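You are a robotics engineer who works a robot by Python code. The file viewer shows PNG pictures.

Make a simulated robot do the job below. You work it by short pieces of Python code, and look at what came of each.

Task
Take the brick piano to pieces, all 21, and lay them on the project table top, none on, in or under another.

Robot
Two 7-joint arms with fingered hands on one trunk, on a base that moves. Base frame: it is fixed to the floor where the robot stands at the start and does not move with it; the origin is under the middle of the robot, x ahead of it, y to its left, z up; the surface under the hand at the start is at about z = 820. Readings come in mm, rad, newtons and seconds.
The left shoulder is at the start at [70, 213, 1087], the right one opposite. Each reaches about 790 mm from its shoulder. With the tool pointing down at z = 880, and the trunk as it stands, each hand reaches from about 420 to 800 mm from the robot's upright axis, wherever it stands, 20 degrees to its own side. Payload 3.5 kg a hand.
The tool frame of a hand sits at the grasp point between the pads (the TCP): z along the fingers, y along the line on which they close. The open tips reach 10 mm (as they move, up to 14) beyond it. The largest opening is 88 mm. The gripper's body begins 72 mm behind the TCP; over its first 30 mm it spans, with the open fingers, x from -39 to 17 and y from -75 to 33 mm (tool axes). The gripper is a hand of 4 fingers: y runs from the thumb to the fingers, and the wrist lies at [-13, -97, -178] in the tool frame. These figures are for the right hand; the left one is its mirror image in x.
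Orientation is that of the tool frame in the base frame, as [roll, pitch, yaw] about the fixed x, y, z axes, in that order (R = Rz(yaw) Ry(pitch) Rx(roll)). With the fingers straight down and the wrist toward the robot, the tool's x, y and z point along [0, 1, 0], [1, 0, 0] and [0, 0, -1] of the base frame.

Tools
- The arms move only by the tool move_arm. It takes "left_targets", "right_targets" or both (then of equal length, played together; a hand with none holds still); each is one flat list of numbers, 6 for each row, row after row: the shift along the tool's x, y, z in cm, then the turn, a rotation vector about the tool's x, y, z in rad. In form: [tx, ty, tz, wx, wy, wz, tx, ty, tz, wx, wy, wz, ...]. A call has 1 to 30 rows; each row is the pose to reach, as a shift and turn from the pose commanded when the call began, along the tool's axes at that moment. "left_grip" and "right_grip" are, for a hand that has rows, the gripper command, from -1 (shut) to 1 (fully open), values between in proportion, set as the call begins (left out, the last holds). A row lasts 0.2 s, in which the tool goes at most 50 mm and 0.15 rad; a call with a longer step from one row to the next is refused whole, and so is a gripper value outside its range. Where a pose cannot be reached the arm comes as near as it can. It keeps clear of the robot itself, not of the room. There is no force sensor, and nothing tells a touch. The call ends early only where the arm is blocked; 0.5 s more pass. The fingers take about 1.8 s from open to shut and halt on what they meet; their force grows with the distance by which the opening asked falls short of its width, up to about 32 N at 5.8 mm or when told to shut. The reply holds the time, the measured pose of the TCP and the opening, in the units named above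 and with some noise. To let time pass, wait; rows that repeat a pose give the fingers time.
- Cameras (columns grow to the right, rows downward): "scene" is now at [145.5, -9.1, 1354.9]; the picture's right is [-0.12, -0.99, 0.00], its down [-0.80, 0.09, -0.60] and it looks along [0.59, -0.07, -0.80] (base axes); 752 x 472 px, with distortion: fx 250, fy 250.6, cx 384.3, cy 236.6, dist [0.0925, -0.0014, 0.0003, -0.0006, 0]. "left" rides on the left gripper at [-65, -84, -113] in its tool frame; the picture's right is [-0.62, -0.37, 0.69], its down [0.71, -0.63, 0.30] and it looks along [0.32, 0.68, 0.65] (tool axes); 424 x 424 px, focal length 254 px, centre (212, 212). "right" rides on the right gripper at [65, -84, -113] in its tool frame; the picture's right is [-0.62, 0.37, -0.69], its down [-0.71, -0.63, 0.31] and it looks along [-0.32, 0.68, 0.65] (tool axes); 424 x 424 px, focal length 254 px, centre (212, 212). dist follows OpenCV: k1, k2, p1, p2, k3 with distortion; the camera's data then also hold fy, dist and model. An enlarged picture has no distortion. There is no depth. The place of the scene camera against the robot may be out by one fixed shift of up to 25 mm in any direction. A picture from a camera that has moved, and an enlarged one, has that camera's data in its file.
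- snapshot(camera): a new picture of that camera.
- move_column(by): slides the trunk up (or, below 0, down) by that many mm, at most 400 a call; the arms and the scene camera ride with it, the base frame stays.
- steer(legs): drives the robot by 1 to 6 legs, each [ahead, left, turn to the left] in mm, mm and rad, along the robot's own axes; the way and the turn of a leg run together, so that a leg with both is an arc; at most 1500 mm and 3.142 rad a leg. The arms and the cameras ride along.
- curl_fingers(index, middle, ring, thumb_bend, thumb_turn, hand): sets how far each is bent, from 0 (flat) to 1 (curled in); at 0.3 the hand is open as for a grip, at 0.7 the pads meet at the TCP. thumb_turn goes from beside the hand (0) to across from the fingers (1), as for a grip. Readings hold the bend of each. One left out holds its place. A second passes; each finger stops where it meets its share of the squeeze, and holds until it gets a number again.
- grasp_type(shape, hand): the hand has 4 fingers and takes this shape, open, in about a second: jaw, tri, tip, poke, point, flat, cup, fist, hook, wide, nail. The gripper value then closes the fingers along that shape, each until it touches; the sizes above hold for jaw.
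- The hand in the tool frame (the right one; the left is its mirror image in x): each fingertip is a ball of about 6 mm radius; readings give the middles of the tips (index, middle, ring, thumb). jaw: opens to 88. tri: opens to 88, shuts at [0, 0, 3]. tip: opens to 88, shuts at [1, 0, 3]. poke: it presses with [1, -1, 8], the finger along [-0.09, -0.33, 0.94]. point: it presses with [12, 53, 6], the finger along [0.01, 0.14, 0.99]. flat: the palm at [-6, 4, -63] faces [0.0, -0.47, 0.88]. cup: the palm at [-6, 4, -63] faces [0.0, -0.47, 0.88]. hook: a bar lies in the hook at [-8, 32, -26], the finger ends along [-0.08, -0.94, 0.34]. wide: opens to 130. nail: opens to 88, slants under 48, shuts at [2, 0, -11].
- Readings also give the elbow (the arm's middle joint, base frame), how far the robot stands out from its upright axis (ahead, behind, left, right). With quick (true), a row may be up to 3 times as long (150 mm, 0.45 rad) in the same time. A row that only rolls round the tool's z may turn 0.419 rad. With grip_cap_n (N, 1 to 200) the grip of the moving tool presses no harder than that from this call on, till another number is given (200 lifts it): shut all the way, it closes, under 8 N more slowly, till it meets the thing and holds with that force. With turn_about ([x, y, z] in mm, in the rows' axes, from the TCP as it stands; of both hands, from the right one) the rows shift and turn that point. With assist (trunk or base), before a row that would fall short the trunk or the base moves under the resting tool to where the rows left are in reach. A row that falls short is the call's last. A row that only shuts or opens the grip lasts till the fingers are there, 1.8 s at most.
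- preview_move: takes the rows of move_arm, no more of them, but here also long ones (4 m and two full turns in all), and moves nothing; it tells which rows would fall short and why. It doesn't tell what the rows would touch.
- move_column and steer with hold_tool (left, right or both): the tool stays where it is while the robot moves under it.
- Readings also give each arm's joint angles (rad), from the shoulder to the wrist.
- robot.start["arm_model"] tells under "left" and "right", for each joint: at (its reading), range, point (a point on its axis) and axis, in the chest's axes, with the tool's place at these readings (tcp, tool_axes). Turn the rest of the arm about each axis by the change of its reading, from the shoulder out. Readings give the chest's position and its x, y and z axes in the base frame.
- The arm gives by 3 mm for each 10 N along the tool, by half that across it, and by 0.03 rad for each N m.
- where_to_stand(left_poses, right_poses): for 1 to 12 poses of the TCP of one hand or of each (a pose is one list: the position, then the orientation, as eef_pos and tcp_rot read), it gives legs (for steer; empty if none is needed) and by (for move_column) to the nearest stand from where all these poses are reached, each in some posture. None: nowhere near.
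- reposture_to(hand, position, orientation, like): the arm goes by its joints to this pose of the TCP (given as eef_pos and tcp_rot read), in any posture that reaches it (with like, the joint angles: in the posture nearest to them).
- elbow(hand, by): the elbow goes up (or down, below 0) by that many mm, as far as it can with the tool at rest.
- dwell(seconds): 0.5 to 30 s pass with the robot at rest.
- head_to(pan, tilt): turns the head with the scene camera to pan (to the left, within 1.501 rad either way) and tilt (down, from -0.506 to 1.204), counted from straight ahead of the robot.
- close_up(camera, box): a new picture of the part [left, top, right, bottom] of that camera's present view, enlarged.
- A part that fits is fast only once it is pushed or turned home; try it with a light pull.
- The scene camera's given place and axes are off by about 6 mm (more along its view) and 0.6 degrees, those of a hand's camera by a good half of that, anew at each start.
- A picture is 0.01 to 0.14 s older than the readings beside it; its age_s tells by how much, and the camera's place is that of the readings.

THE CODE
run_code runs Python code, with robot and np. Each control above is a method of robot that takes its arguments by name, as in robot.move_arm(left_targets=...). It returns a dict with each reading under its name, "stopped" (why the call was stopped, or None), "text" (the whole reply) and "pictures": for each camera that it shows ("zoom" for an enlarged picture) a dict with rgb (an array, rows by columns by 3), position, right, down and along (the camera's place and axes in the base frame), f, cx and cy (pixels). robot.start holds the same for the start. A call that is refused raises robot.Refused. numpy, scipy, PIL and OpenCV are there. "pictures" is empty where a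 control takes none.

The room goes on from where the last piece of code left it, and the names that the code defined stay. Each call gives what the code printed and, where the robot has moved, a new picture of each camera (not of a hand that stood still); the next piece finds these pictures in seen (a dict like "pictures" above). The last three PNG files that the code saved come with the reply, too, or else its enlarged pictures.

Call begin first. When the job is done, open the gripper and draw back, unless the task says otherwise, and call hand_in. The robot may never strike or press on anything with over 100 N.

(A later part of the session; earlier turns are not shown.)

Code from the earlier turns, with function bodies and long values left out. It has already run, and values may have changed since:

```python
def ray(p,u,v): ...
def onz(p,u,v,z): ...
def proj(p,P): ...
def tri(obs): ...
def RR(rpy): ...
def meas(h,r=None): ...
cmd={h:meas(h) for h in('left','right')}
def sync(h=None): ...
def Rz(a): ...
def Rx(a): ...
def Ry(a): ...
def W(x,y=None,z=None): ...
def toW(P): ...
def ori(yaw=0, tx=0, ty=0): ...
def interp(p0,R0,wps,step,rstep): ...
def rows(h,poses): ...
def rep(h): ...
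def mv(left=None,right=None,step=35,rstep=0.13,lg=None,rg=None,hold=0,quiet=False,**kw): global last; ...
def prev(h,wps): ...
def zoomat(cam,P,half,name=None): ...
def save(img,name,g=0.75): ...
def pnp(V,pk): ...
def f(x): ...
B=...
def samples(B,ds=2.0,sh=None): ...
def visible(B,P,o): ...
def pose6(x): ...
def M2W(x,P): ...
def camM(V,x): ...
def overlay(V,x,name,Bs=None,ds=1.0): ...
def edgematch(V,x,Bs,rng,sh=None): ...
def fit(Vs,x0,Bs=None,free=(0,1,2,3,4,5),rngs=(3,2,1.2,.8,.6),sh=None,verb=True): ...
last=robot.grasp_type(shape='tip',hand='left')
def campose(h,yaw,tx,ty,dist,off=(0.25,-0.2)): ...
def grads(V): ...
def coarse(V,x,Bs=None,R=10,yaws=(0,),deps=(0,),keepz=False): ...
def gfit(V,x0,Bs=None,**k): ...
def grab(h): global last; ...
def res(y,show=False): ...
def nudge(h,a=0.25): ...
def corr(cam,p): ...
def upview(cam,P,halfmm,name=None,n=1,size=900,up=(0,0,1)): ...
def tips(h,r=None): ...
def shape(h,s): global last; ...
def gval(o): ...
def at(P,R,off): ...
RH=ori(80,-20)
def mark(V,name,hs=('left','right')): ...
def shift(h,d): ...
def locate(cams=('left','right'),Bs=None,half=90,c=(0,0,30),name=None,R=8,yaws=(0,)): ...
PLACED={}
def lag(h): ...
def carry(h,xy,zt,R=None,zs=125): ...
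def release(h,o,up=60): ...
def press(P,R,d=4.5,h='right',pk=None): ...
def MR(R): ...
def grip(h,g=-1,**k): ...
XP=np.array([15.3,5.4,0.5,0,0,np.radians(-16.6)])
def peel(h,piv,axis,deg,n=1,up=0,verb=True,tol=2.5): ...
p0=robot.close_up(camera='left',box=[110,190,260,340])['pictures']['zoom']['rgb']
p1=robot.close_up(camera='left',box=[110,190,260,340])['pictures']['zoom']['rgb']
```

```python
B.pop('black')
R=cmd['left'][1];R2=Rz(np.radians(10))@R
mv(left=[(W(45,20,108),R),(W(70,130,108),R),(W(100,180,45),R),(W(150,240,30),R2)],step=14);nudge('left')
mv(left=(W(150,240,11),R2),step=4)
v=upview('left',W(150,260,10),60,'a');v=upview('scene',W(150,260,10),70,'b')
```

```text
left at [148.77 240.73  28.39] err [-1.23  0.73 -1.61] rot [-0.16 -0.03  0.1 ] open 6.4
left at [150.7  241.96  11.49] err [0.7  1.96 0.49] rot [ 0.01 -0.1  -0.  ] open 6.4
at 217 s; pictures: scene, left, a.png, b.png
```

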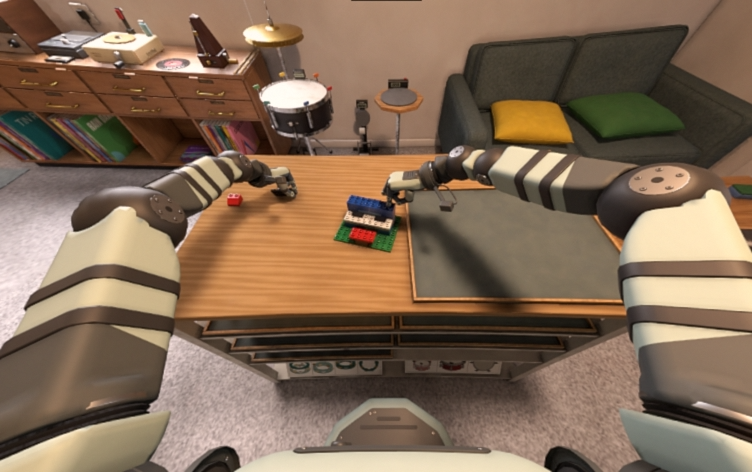

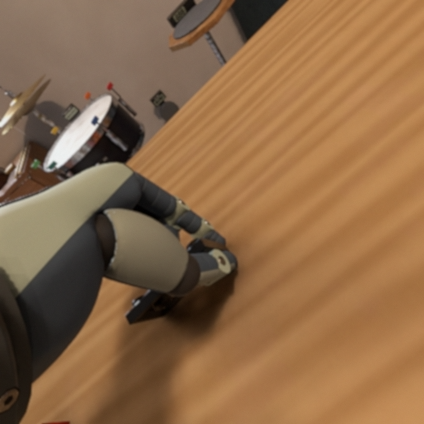

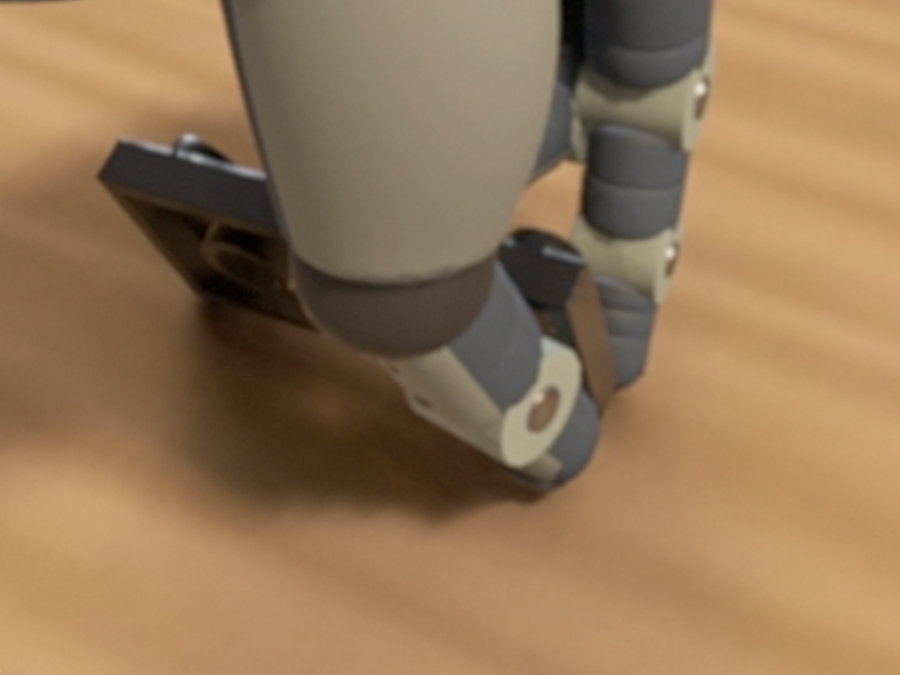

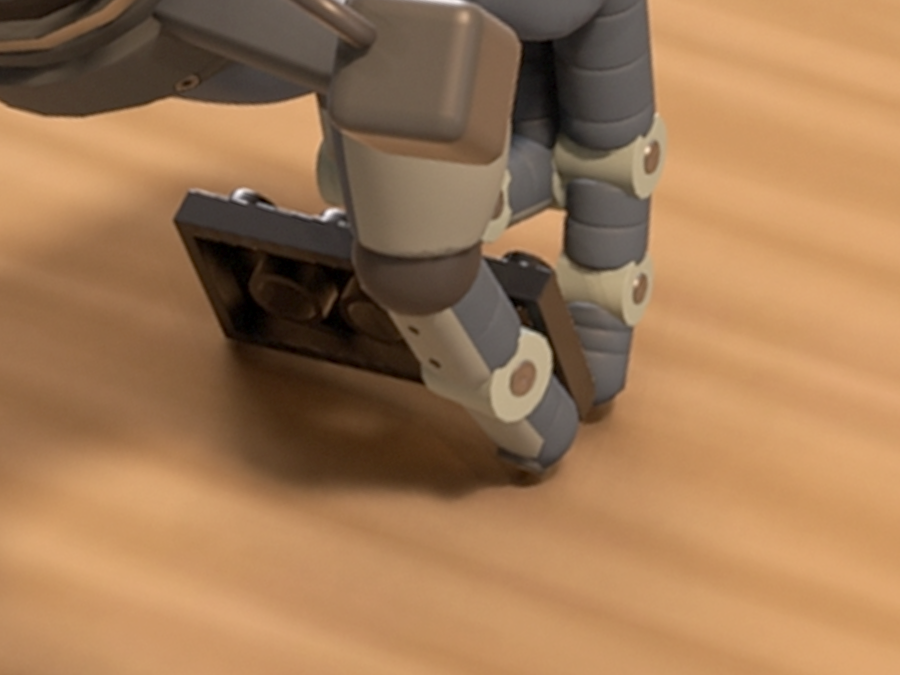

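```python
mv(left=shift('left',[0,0,-1]),quiet=True)
mv(lg=gval(40),quiet=True,grip_cap_n=200);mv(lg=gval(76),quiet=True);mv(lg=gval(76),hold=2,quiet=True)
mv(left=shift('left',[0,0,80]),step=10,quiet=True);PLACED['black']=(135,270)
v=upview('scene',W(140,270,5),80,'a',size=500)
mv(right=shift('right',[0,0,25]),step=6,quiet=True);nudge('right')
x=locate(('right','scene'),R=5,yaws=(-2,0,2));XP[[0,1,5]]=x[[0,1,5]]
press([32,-16,70.4],RH,6.5)
G=(M2W(XP,[32,14,63]),MR(ori(0,-2,-10)))
mv(left=[(W(60,120,120),G[1]),(G[0]+[0,0,40],G[1])],lg=gval(46),quiet=True);nudge('left')
x=locate(('left','right'),R=4);XP[[0,1,5]]=x[[0,1,5]]
G=(M2W(XP,[32,14,63]),MR(ori(0,-2,-10)))
mv(left=G,step=10)
grip('left',gval(14))
v=upview('left',M2W(XP,[32,20,62]),60,'b')
```

```text
right sees model at [14.71  6.25  1.47] [  0.27  -0.06 -15.58]
scene sees model at [14.81  6.37  0.4 ] [ -0.63  -0.12 -15.73]
right at [ 41.66 -20.31  78.29] err [-1.09  0.46  6.23] rot [ 0.28 -0.22  0.11] open 0.1
tip [ 39.7  -17.6   76.59]
left sees model at [13.69  8.31  0.36] [  0.2    0.41 -15.5 ]
right sees model at [14.71  7.93 -0.43] [  0.21   0.02 -15.57]
left at [48.29 14.21 63.29] err [-0.49  1.17 -0.21] rot [-0.12 -0.09  0.05] open 45.2
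left grip 24.5 [67.69  7.73 60.85 30.92 18.48 60.58]
at 237 s; pictures: scene, right, left, a.png, b.png
```

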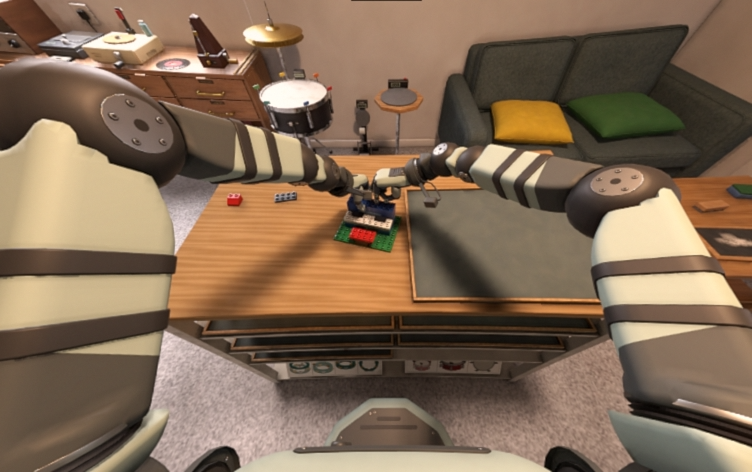

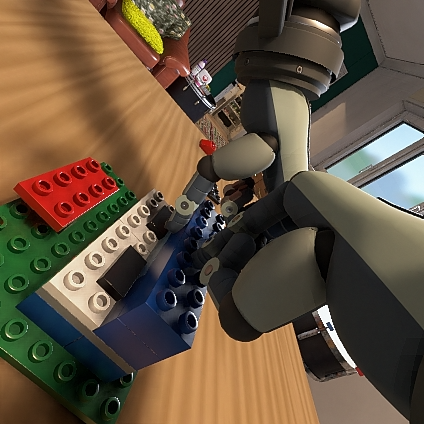

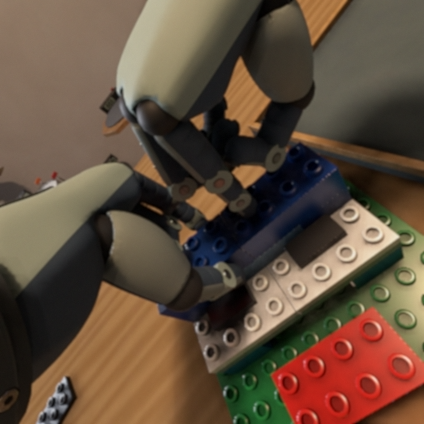

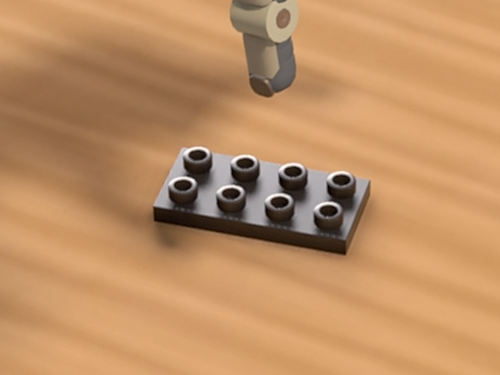

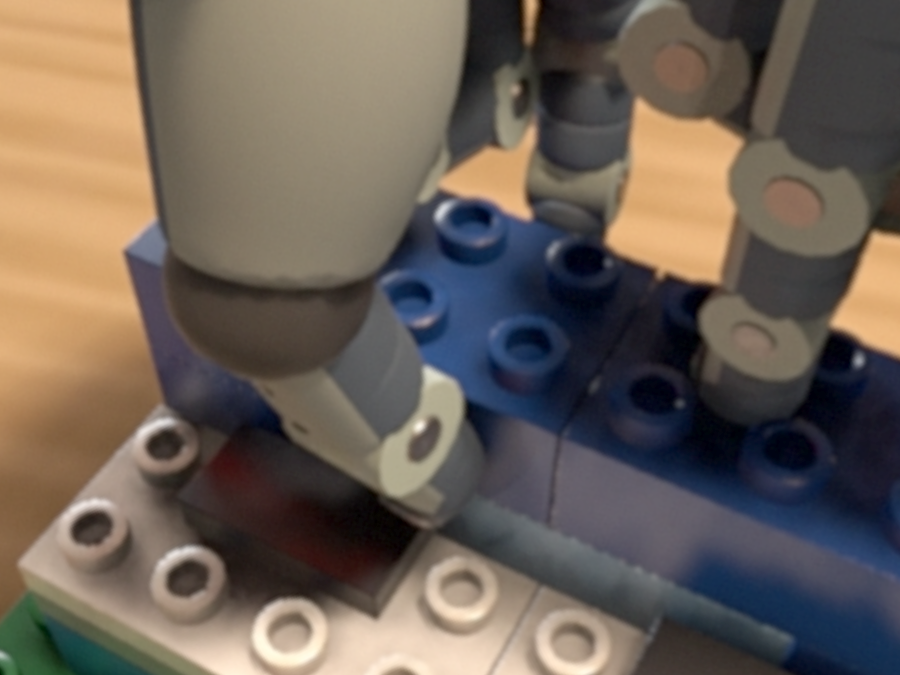

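```python
peel('left',[32,64,51.2],[-1,0,0],0.7,6,up=0.8)
v=upview('left',M2W(XP,[32,25,55]),60,'b')
v=upview('scene',M2W(XP,[32,25,55]),60,'c')
```

```text
lag [-0.51  0.73 -1.72] other [-0.79  0.38  6.33] open 24.3 [ -0.1  20.3   3.    0.2 -18.    1.9]
lag [-0.07  0.91 -2.82] other [ 0.38 -0.54  6.43] open 24.4 [ -0.1  20.3   3.    0.2 -18.    1.9]
lag [ 0.57 -0.51 -3.93] other [ 0.56 -0.33  6.43] open 24.4 [ -0.1  20.3   3.    0.2 -18.    1.9]
lag [-0.25  0.38 -3.03] other [ 1.17 -0.49  8.63] open 23.9 [ -0.1  20.3   3.    0.2 -18.    1.9]
lag [ 0.22 -0.06 -2.74] other [-0.29  0.42  8.23] open 23.7 [ -0.1  20.3   3.    0.2 -18.    1.9]
lag [ 0.45 -1.42 -5.24] other [-0.2   0.62  8.53] open 23.6 [ -0.1  20.3   3.    0.2 -18.    1.9]
at 240 s; pictures: scene, left, b.png, c.png
```

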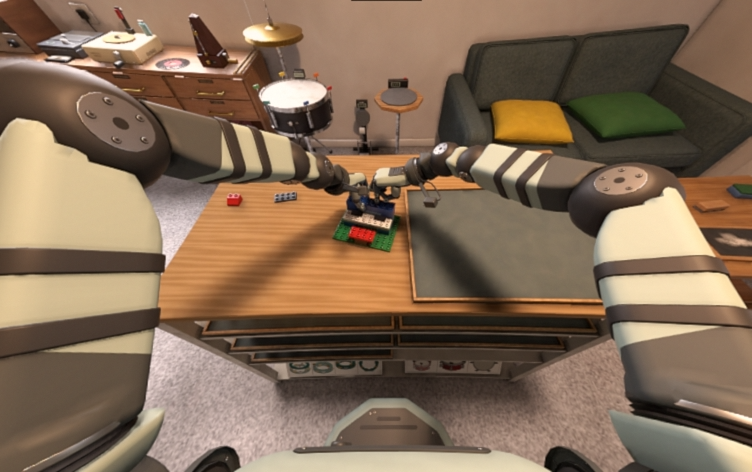

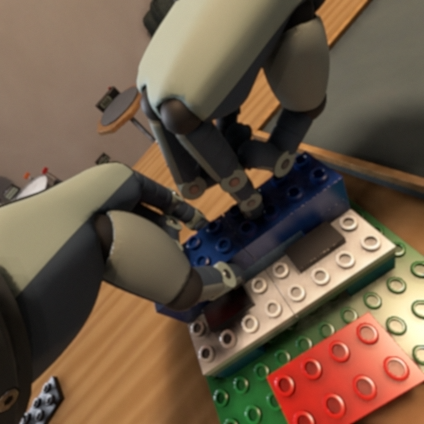

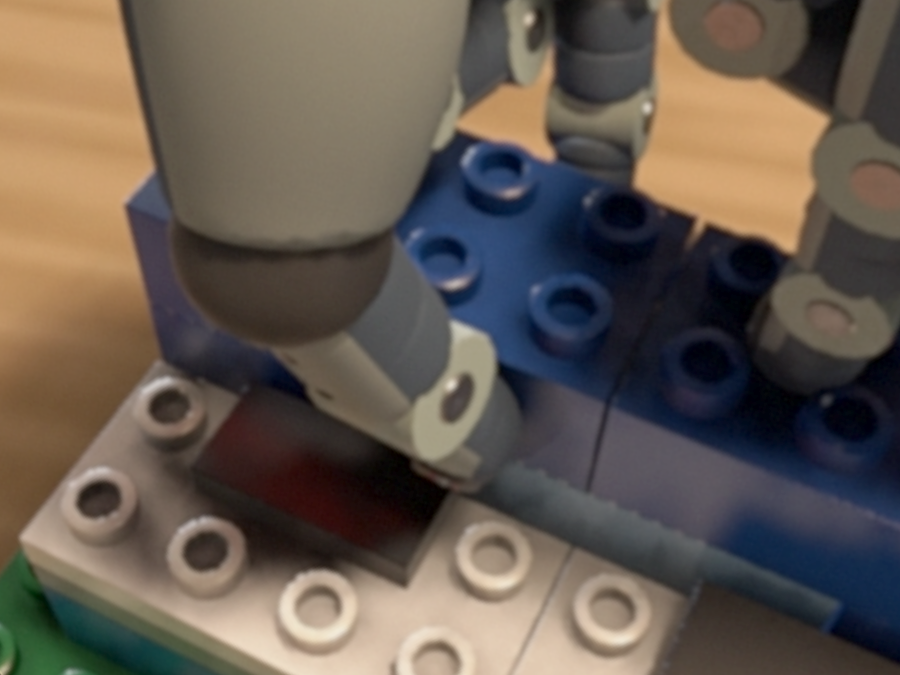

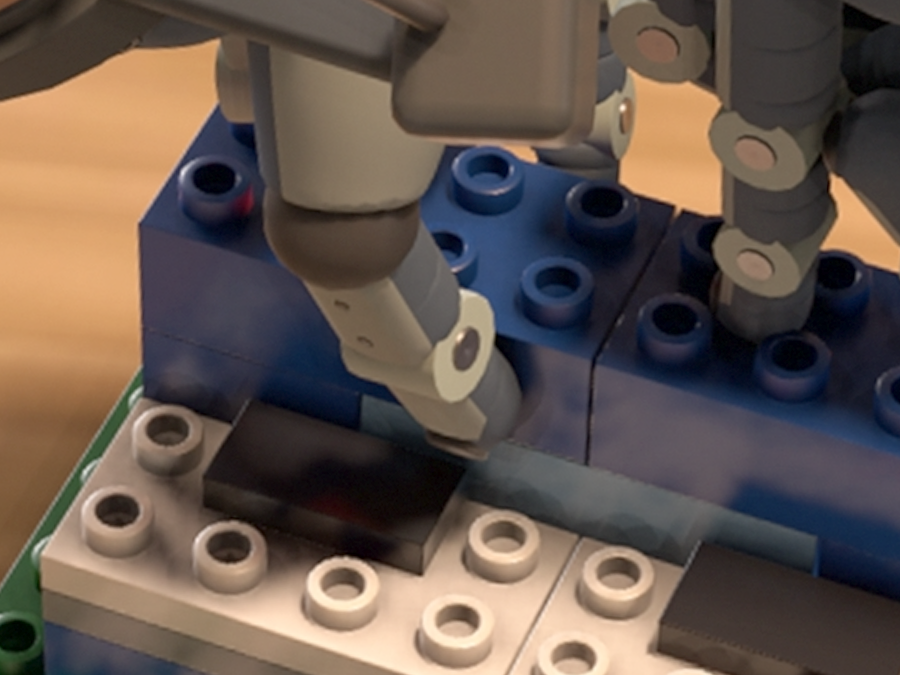

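```python
mv(right=shift('right',[0,0,-2.5]),step=1.3)
peel('left',[32,64,54],[-1,0,0],0.5,3,up=0.7)
v=upview('left',M2W(XP,[32,25,55]),60,'b')
v=upview('scene',M2W(XP,[20,10,40]),90,'c')
```

```text
right at [ 43.34 -19.99  79.59] err [ 0.59  0.78 10.03] rot [ 0.67 -0.64 -0.17] open 0.1
lag [0.45 0.84 1.24] other [1.98 0.97 8.83] open 23.8 [ -0.1  20.3   3.    0.4 -17.2   1.5]
lag [ 0.21  0.68 -0.39] other [2.15 1.38 8.83] open 24.1 [ -0.1  20.3   3.    0.4 -17.2   1.5]
lag [ 1.61 -0.08 -0.51] other [2.15 1.48 8.83] open 24.1 [ -0.1  20.3   3.    0.4 -17.2   1.5]
at 243 s; pictures: scene, left, b.png, c.png
```

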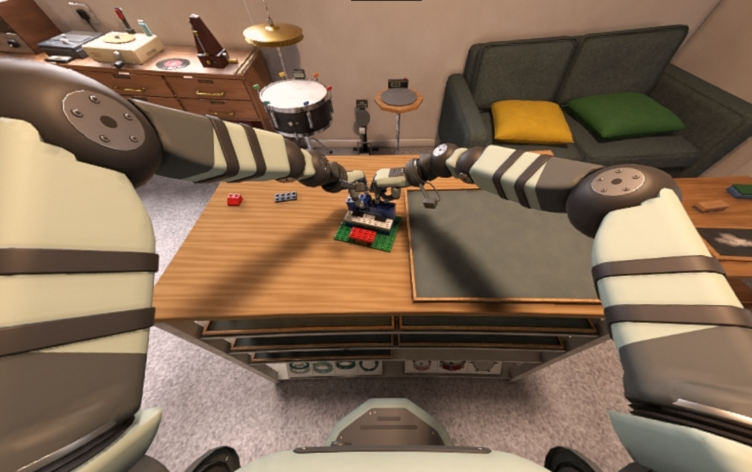

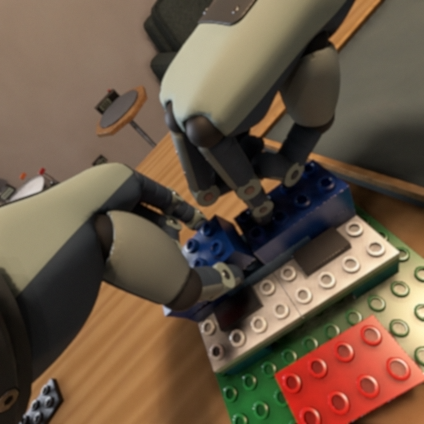

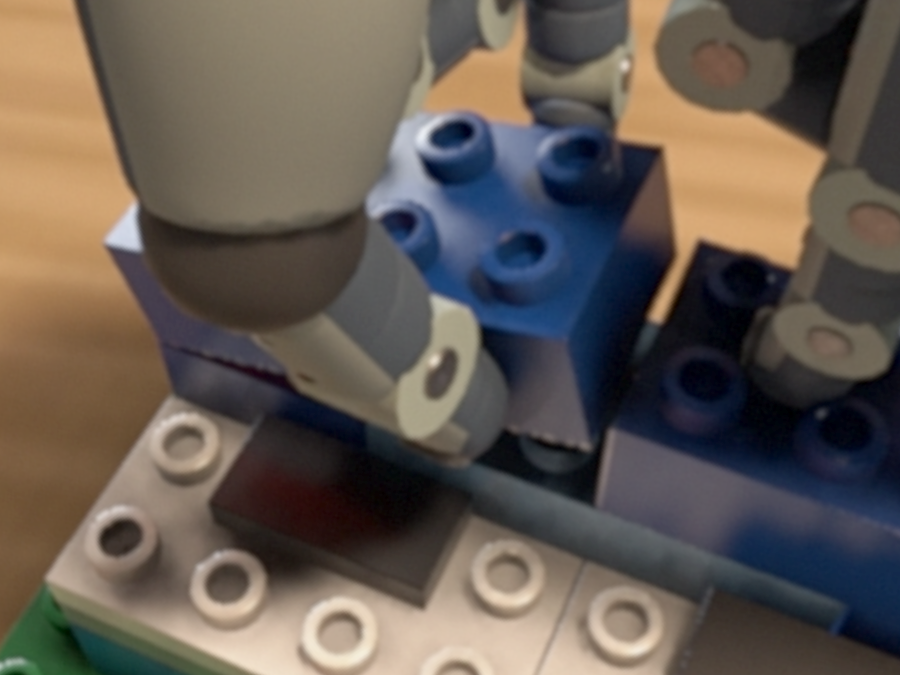

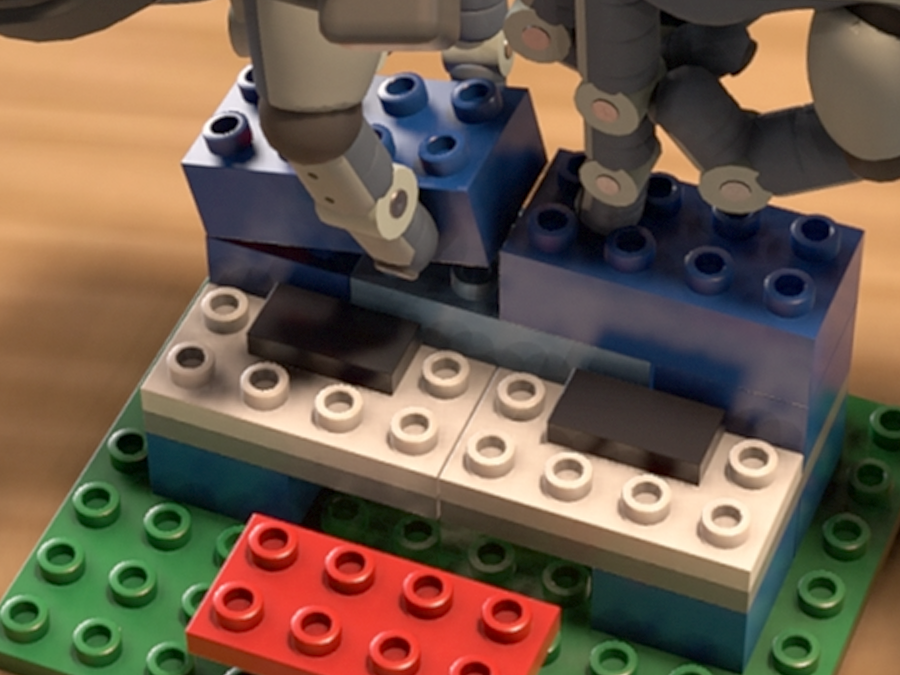

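```python
peel('left',[32,14,72],[1,0,0],1.5,5,up=1.5)
mv(left=shift('left',[0,4,10]),step=4)
v=upview('scene',M2W(XP,[20,20,60]),80,'c')
```

```text
lag [ 0.37 -0.7   0.25] other [ 1.36 -1.78  7.33] open 24.1 [ -0.1  20.3   3.    0.4 -17.2   1.5]
lag [-0.68  0.41  0.21] other [ 1.19 -2.29  7.33] open 24.2 [ -0.1  20.3   3.   -1.1 -17.5   2.6]
lag [-0.68 -0.73 -1.62] other [-0.45 -1.7   7.63] open 24.2 [ -0.1  20.3   3.   -1.1 -17.5   2.6]
lag [-0.88 -0.27 -0.95] other [-0.44 -1.8   7.53] open 24.2 [ -0.1  20.3   3.   -1.1 -17.5   2.6]
lag [-1.29  0.28 -0.48] other [-0.46 -1.6   7.53] open 24.2 [ -0.1  20.3   3.   -1.1 -17.5   2.6]
left at [48.44 18.12 92.69] err [-0.64  0.03 -0.28] rot [-0.17  0.03  0.14] open 24.2
at 248 s; pictures: scene, left, c.png
```

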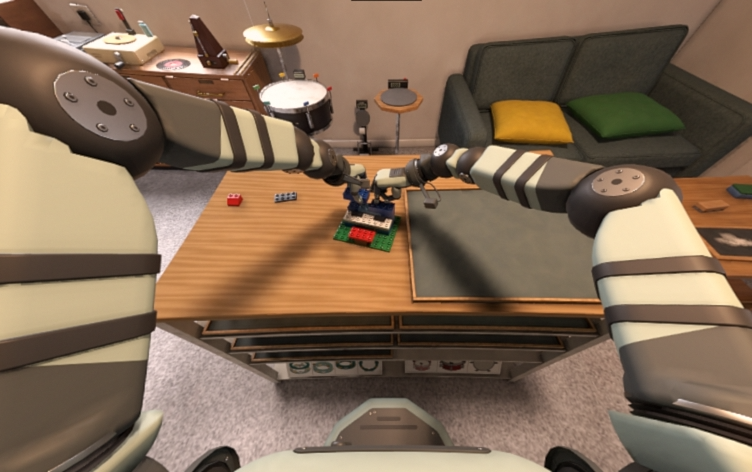

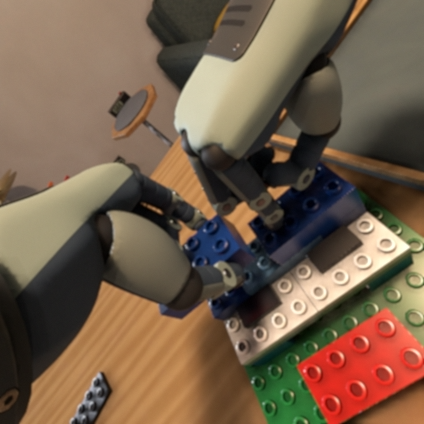

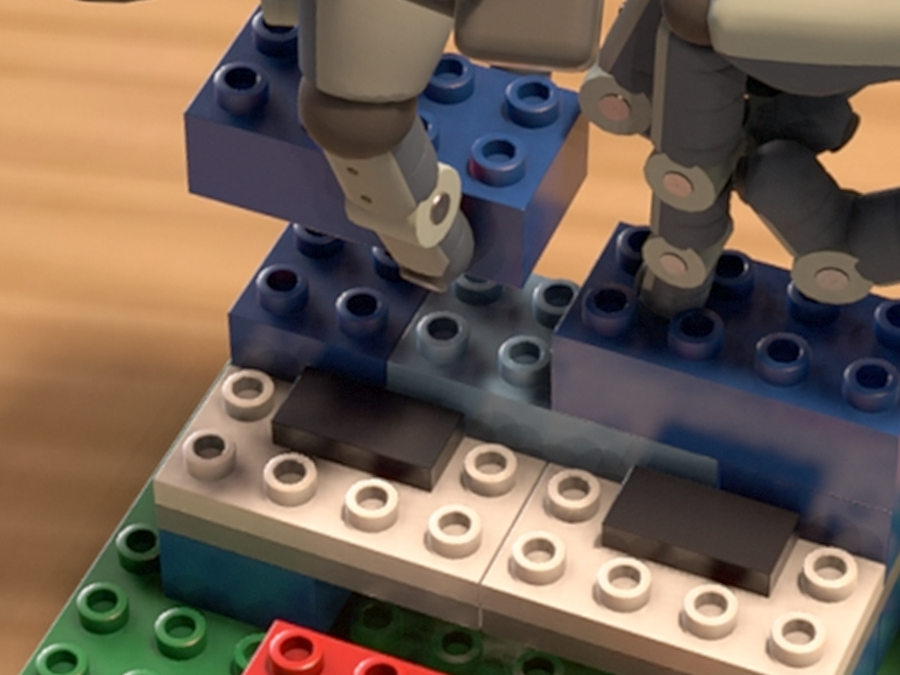

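```python
B.pop('w2L')
mv(right=shift('right',[0,0,3.5]),quiet=True)
def put(h,name,xy,zt,R=None,o=46,zs=115,cen=None):
    R=cmd[h][1] if R is None else R
    p=toW(cmd[h][0]);zs=max(zs,p[2])
    mv(**{h:[(W(p[0],p[1],zs),cmd[h][1]),(W(xy[0],xy[1],zs),R),(W(xy[0],xy[1],zt+15),R)]},step=25,quiet=True);nudge(h)
    mv(**{h:(W(xy[0],xy[1],zt+3),R)},step=6,quiet=True);nudge(h)
    for i in range(5):
        mv(**{h:shift(h,[0,0,-1.5])},quiet=True)
        if lag(h)[2]>1.3 and i>0:break
    print('down at',toW(cmd[h][0]),lag(h),last[h+'_opening'])
    release(h,o,70);PLACED[name]=cen or xy
put('left','w2L',(60,255),13,ori(0,-2,-6),cen=(60,273))
v=upview('scene',W(80,300,5),130,'a',size=600)
```

```text
down at [ 59.95 255.1   10.05] [-0.01  1.4   1.45] 24.2
at 261 s; pictures: scene, left, a.png
```

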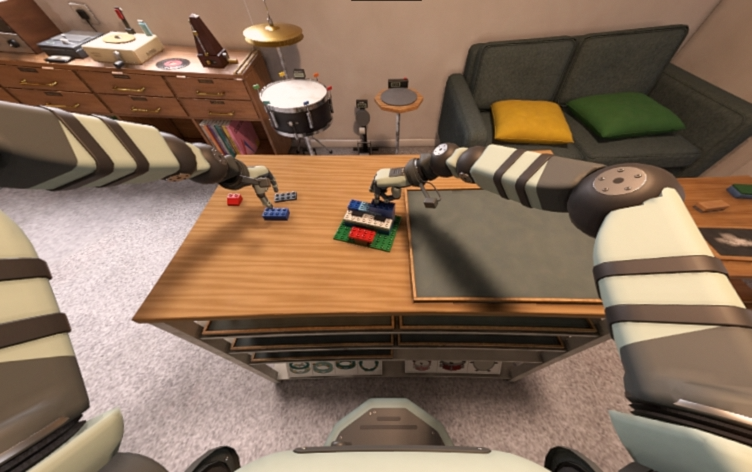

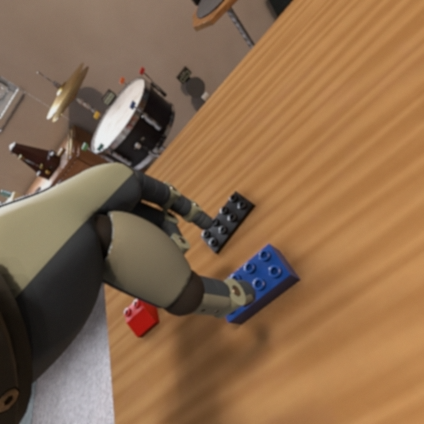

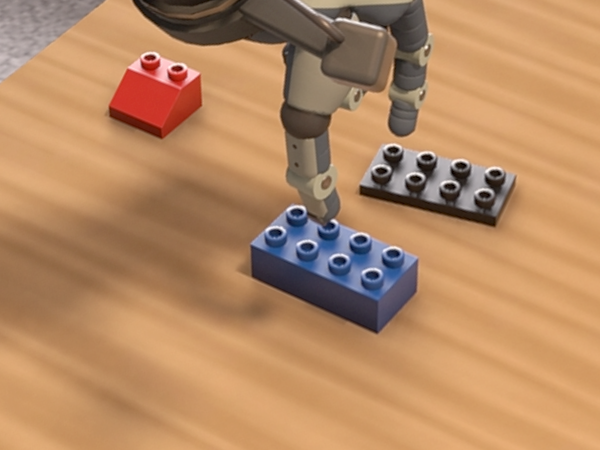

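```python
def relocate(cams=('left','right'),**k):
    x=locate(cams,**k);XP[[0,1,5]]=x[[0,1,5]]
def pinchpose(mid,R): 
    R=MR(R);return (M2W(XP,mid)-R@np.array([0,0,2.6]),R)
def approach(h,mid,R,o=46,hover=35,zs=120,cams=('left','right'),R_=4):
    G=pinchpose(mid,R);p=toW(cmd[h][0]);g=toW(G[0])
    mv(**{h:[(W(p[0],p[1],max(zs,p[2])),cmd[h][1]),(W(g[0],g[1],zs),G[1]),(G[0]+[0,0,hover],G[1])],h[0]+'g':gval(o)},quiet=True);nudge(h)
    if cams: relocate(cams,R=R_)
    G=pinchpose(mid,R)
    mv(**{h:(G[0]+[0,0,8],G[1])},step=12,quiet=True);nudge(h)
    mv(**{h:G},step=4)
def inM(P): return (np.array(P)-XP[:3])@Rz(XP[5])
approach('left',[32,55,44.0],ori(0,14))
print(inM(tips('left')[[0,3]]))
grip('left',gval(14));print(inM(tips('left')[[0,3]]))
v=upview('left',M2W(XP,[25,50,45]),45);mark(v,'a')
v=upview('right',M2W(XP,[20,50,45]),40);mark(v,'b')
```

```text
left sees model at [15.47  7.75  1.21] [ -0.19   0.14 -16.41]
right sees model at [17.51  7.4   0.55] [  0.28  -0.03 -16.26]
left at [63.22 52.17 48.59] err [-0.05  0.99  1.57] rot [-0.12 -0.01 -0.32] open 46.3
[[60.15 55.06 37.88]
 [ 3.75 55.41 52.62]]
left grip 22.3 [79.96 47.6  41.32 45.18 57.74 51.49]
[[49.65 56.26 40.82]
 [13.42 56.21 50.99]]
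at 268 s; pictures: scene, left, a.png, b.png
```

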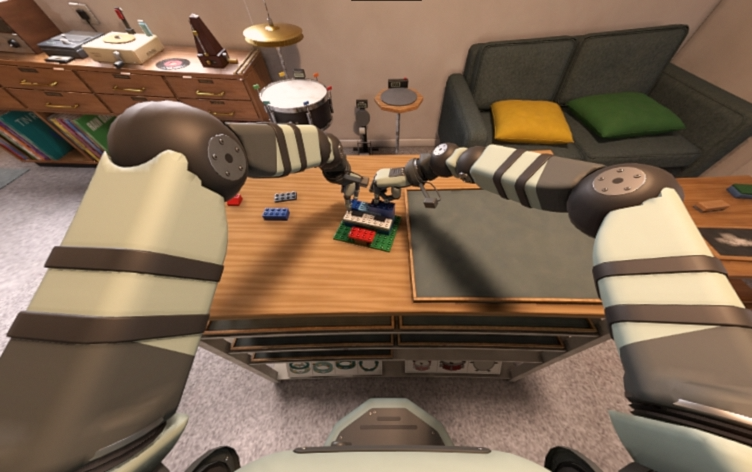

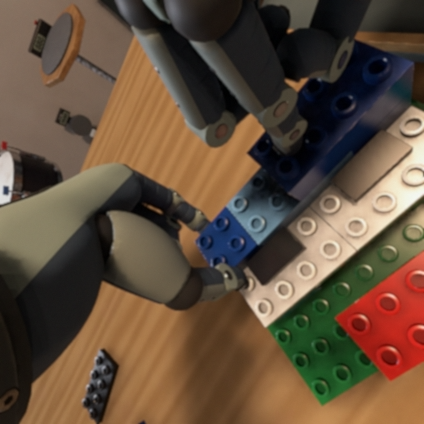

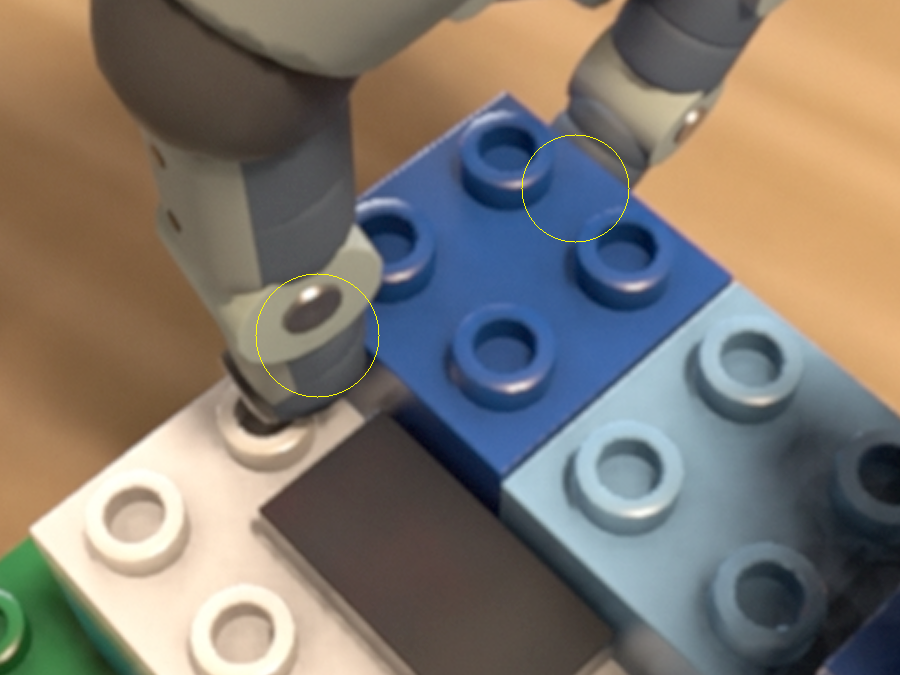

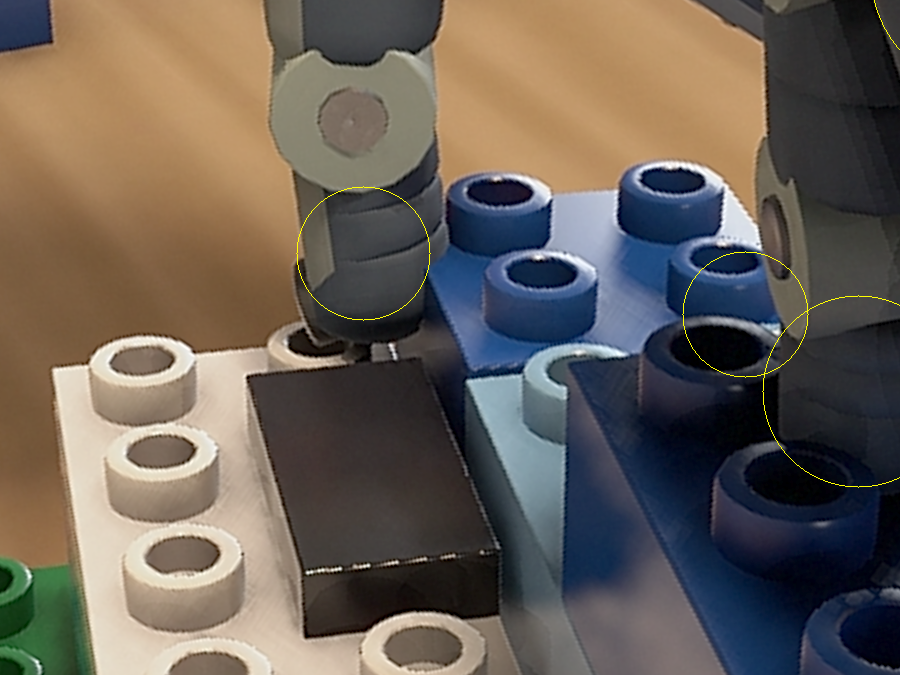

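```python
peel('left',[48,55,32],[0,1,0],2,4,up=0.0)
v=upview('left',M2W(XP,[25,50,45]),45);mark(v,'a')
v=upview('right',M2W(XP,[20,50,45]),40);mark(v,'b')
```

```text
lag [-0.05  1.17  1.54] other [-0.84 -0.32  4.73] open 22.3 [  0.3  18.6   3.    0.1 -19.    1.6]
lag [-0.24  1.04  1.54] other [-0.64 -0.31  4.73] open 22.3 [  0.3  18.6   3.    0.1 -19.    1.6]
lag [0.3  1.67 0.85] other [-0.64 -0.41  4.73] open 22.3 [  0.3  18.6   3.    0.1 -19.    1.6]
lag [1.11 1.02 0.77] other [-0.72 -0.61  4.73] open 22.3 [  0.3  18.6   3.    0.1 -19.    1.6]
at 271 s; pictures: scene, left, a.png, b.png
```

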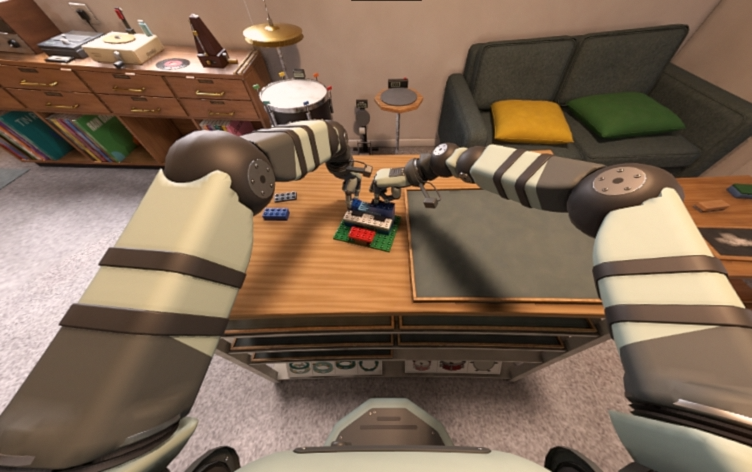

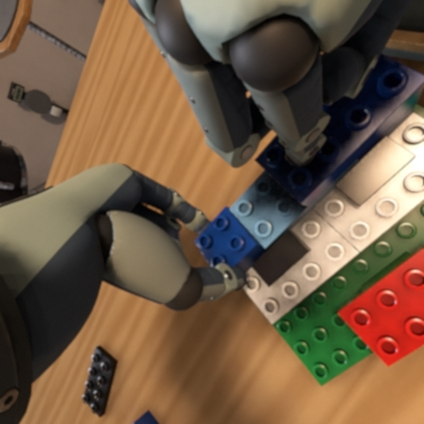

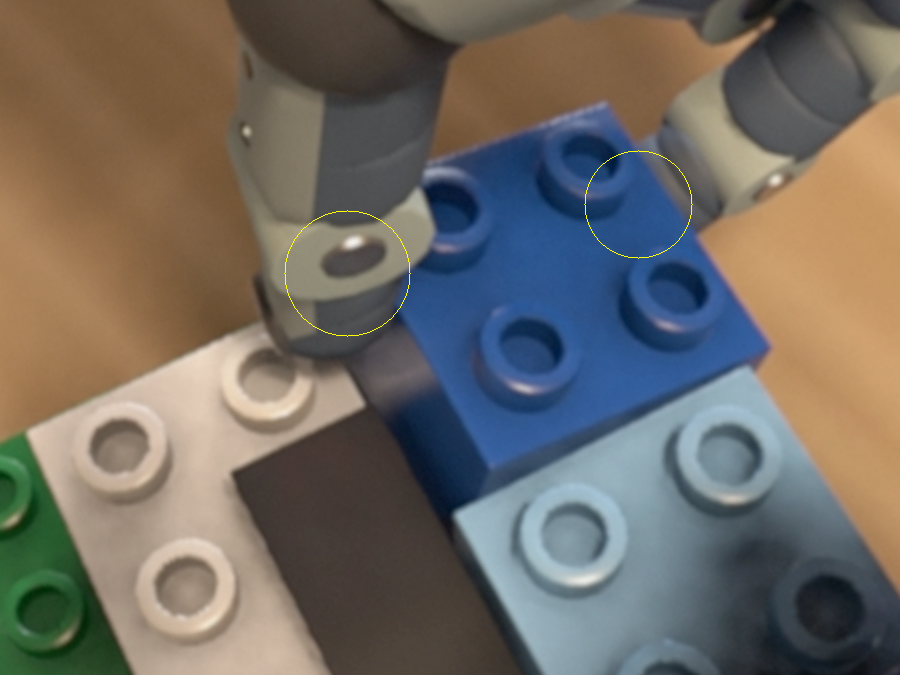

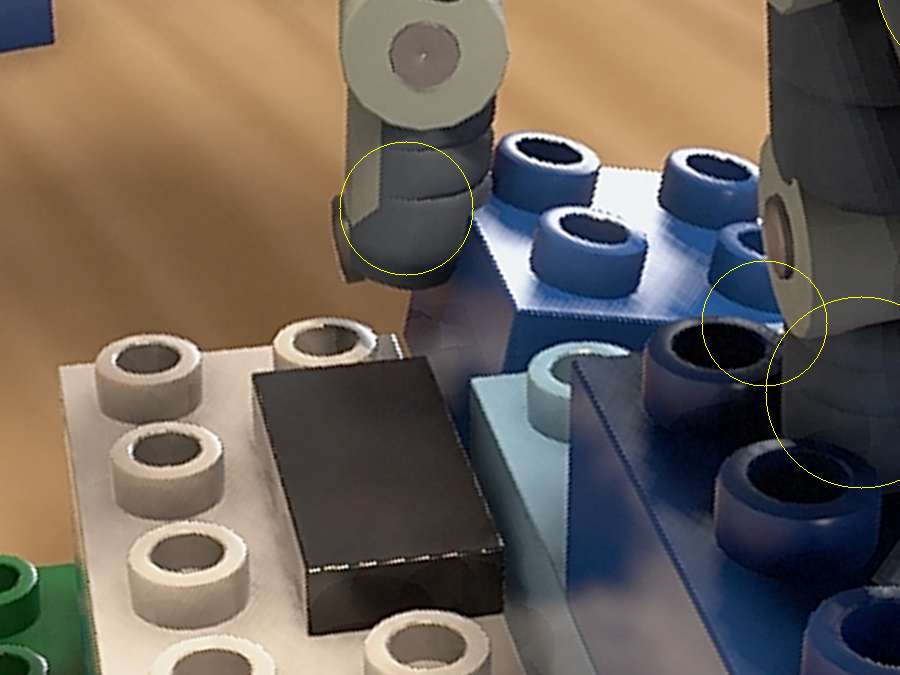

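```python
ok=peel('left',[48,55,32],[0,1,0],0.5,5,up=1.3)
mv(left=shift('left',[0,3,14]),step=4)
v=upview('left',cmd['left'][0],50,'a',size=600)
v=upview('scene',M2W(XP,[20,30,45]),70,'b',size=600)
```

```text
lag [ 1.08  0.97 -0.34] other [-0.54 -0.4   4.73] open 22.3 [  0.3  18.6   3.    0.1 -19.    1.6]
lag [ 1.27  0.63 -0.85] other [-0.56 -0.1   4.83] open 21.6 [  0.3  18.6   3.    0.1 -19.    1.6]
lag [ 1.03  2.17 -1.07] other [-0.54 -0.3   4.73] open 21.6 [  0.2  19.6   2.5  -0.1 -18.3   2.4]
lag [ 0.14 -0.15 -1.18] other [-0.42 -0.59  5.23] open 21.4 [  1.4  19.6   2.9  -0.1 -18.3   2.4]
lag [ 0.61 -0.27 -1.89] other [-0.44 -0.39  5.13] open 21.4 [  1.4  19.6   2.9  -0.1 -18.3   2.4]
left at [66.46 53.19 69.69] err [ 0.4  -0.17 -0.39] rot [-0.02 -0.06 -0.21] open 22.2
at 275 s; pictures: scene, left, a.png, b.png
```

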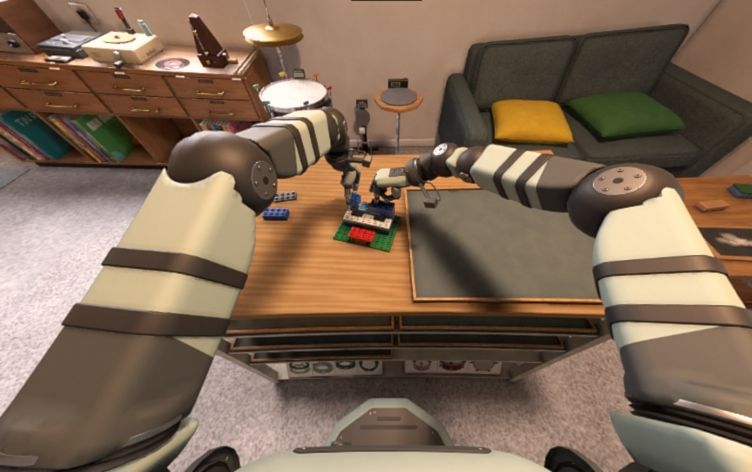

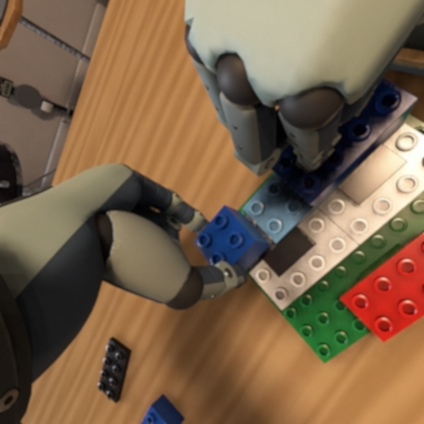

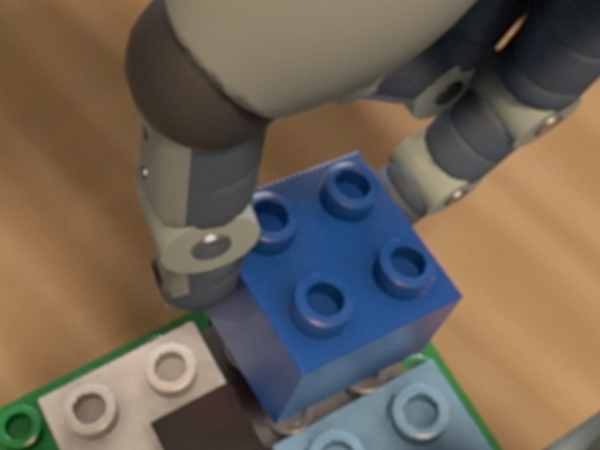

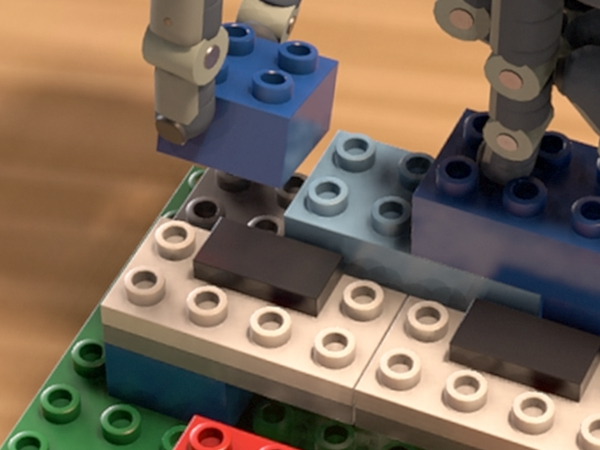

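```python
B.pop('w1L')
put('left','w1L',(45,415),15,ori(0,14))
mv(right=[shift('right',[0,0,15]),(W(20,-150,140),ori(10,0,10))],step=15,quiet=True);nudge('right')
shape('right','tip');mv(rg=gval(46),quiet=True)
shape('left','poke')
LH=ori(-95,-20)
mv(left=(W(40,120,130),LH),quiet=True);nudge('left')
print(last['left_fingertips'][0])
relocate(R=5)
PKL=np.array([-1.5,1.5,2.5])
press([32,16,51.2],LH,8,h='left',pk=PKL)
v=upview('right',M2W(XP,[32,10,55]),60);mark(v,'a')
```

```text
down at [ 45.14 415.02  14.77] [ 0.52 -0.02  2.32] 22.9
[-1.4, 1.0, 3.9]
left sees model at [16.62  9.26  0.07] [  0.06   0.2  -16.21]
right sees model at [16.34  7.97 -1.33] [  0.1    0.29 -16.13]
left at [53.07 17.73 59.19] err [-0.29  0.53  7.66] rot [-0.3  -0.43  0.01] open 0.0
tip [51.34 14.95 57.06]
at 303 s; pictures: scene, right, left, a.png
```

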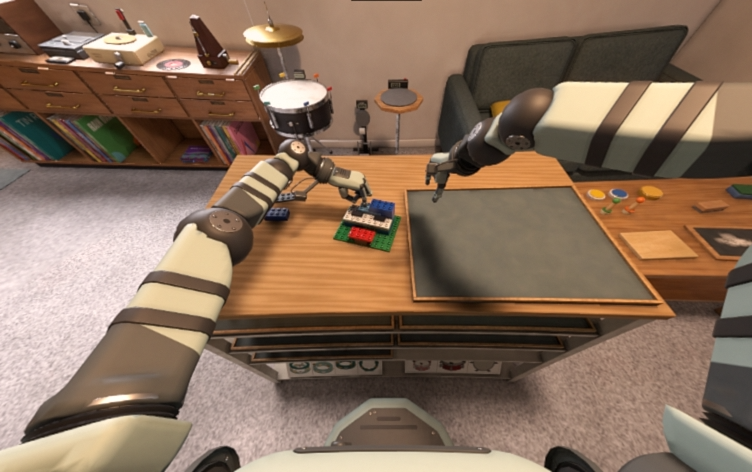

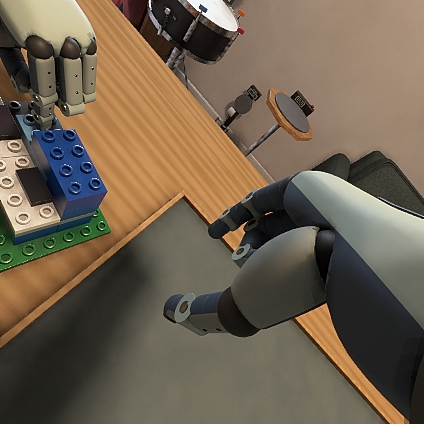

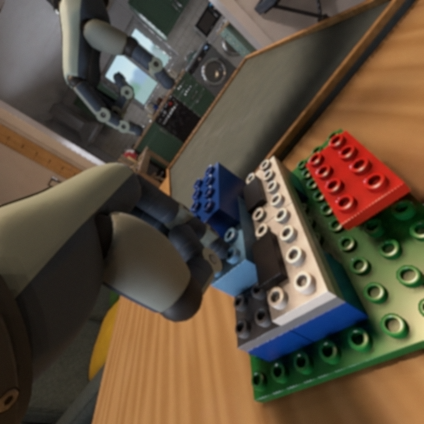

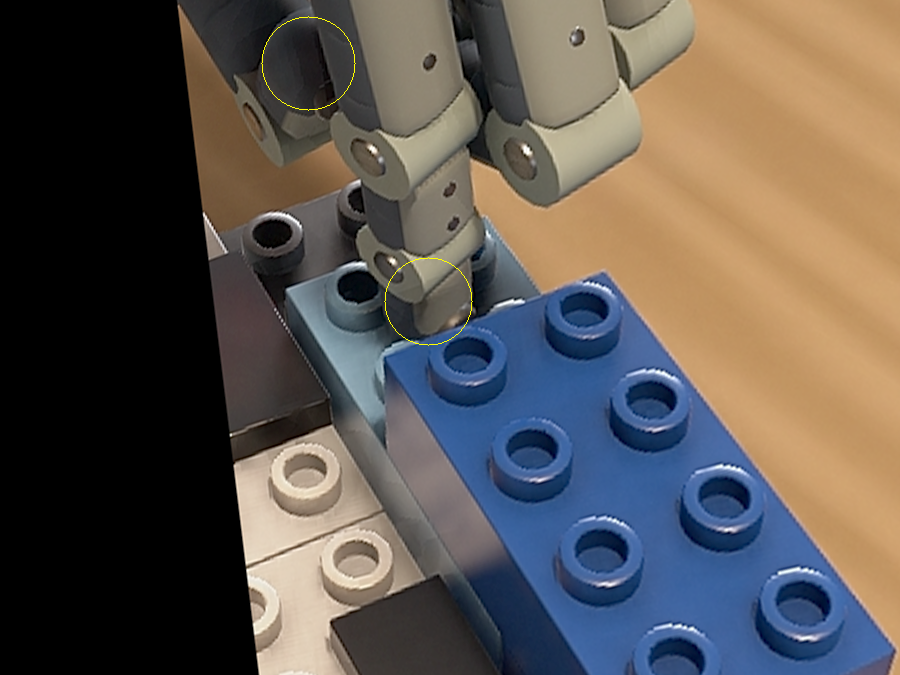

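```python
mv(left=shift('left',[0,0,2]),quiet=True)
approach('right',[32,-30,60.5],ori(0,-17,8))
grip('right',gval(14));print(inM(tips('right')[[0,3]]))
peel('right',[16,-32,51.2],[0,-1,0],2,4,up=0.2)
v=upview('left',M2W(XP,[25,-25,60]),45);mark(v,'a')
v=upview('right',M2W(XP,[25,-30,58]),55);mark(v,'b')
```

```text
left sees model at [16.44 14.32 -0.13] [  0.06  -0.   -15.92]
right sees model at [17.43 13.31  0.32] [  0.37   0.35 -15.77]
right at [ 39.62 -22.85  63.49] err [0.91 1.08 0.03] rot [-0.06 -0.11  0.2 ] open 45.3
right grip 22.5 [ 56.23 -28.77  64.3   20.49 -19.06  53.75]
[[ 49.43 -30.25  63.8 ]
 [ 12.4  -30.66  53.25]]
lag [-0.22 -0.04 -1.99] other [0.5  2.18 5.46] open 22.9 [ -0.5  19.3   3.2  -0.6 -19.9   2.2]
lag [ 1.38  0.22 -2.2 ] other [1.31 2.04 6.26] open 22.9 [  1.3  19.2   3.4  -0.6 -19.9   2.2]
lag [ 0.75 -0.38 -0.3 ] other [1.42 1.95 6.26] open 22.5 [  0.8  18.2   2.6  -0.6 -19.9   2.2]
lag [ 0.8  -0.53 -0.47] other [1.42 1.95 6.16] open 22.7 [  0.8  18.2   2.6  -0.6 -19.9   2.2]
at 315 s; pictures: scene, right, a.png, b.png
```

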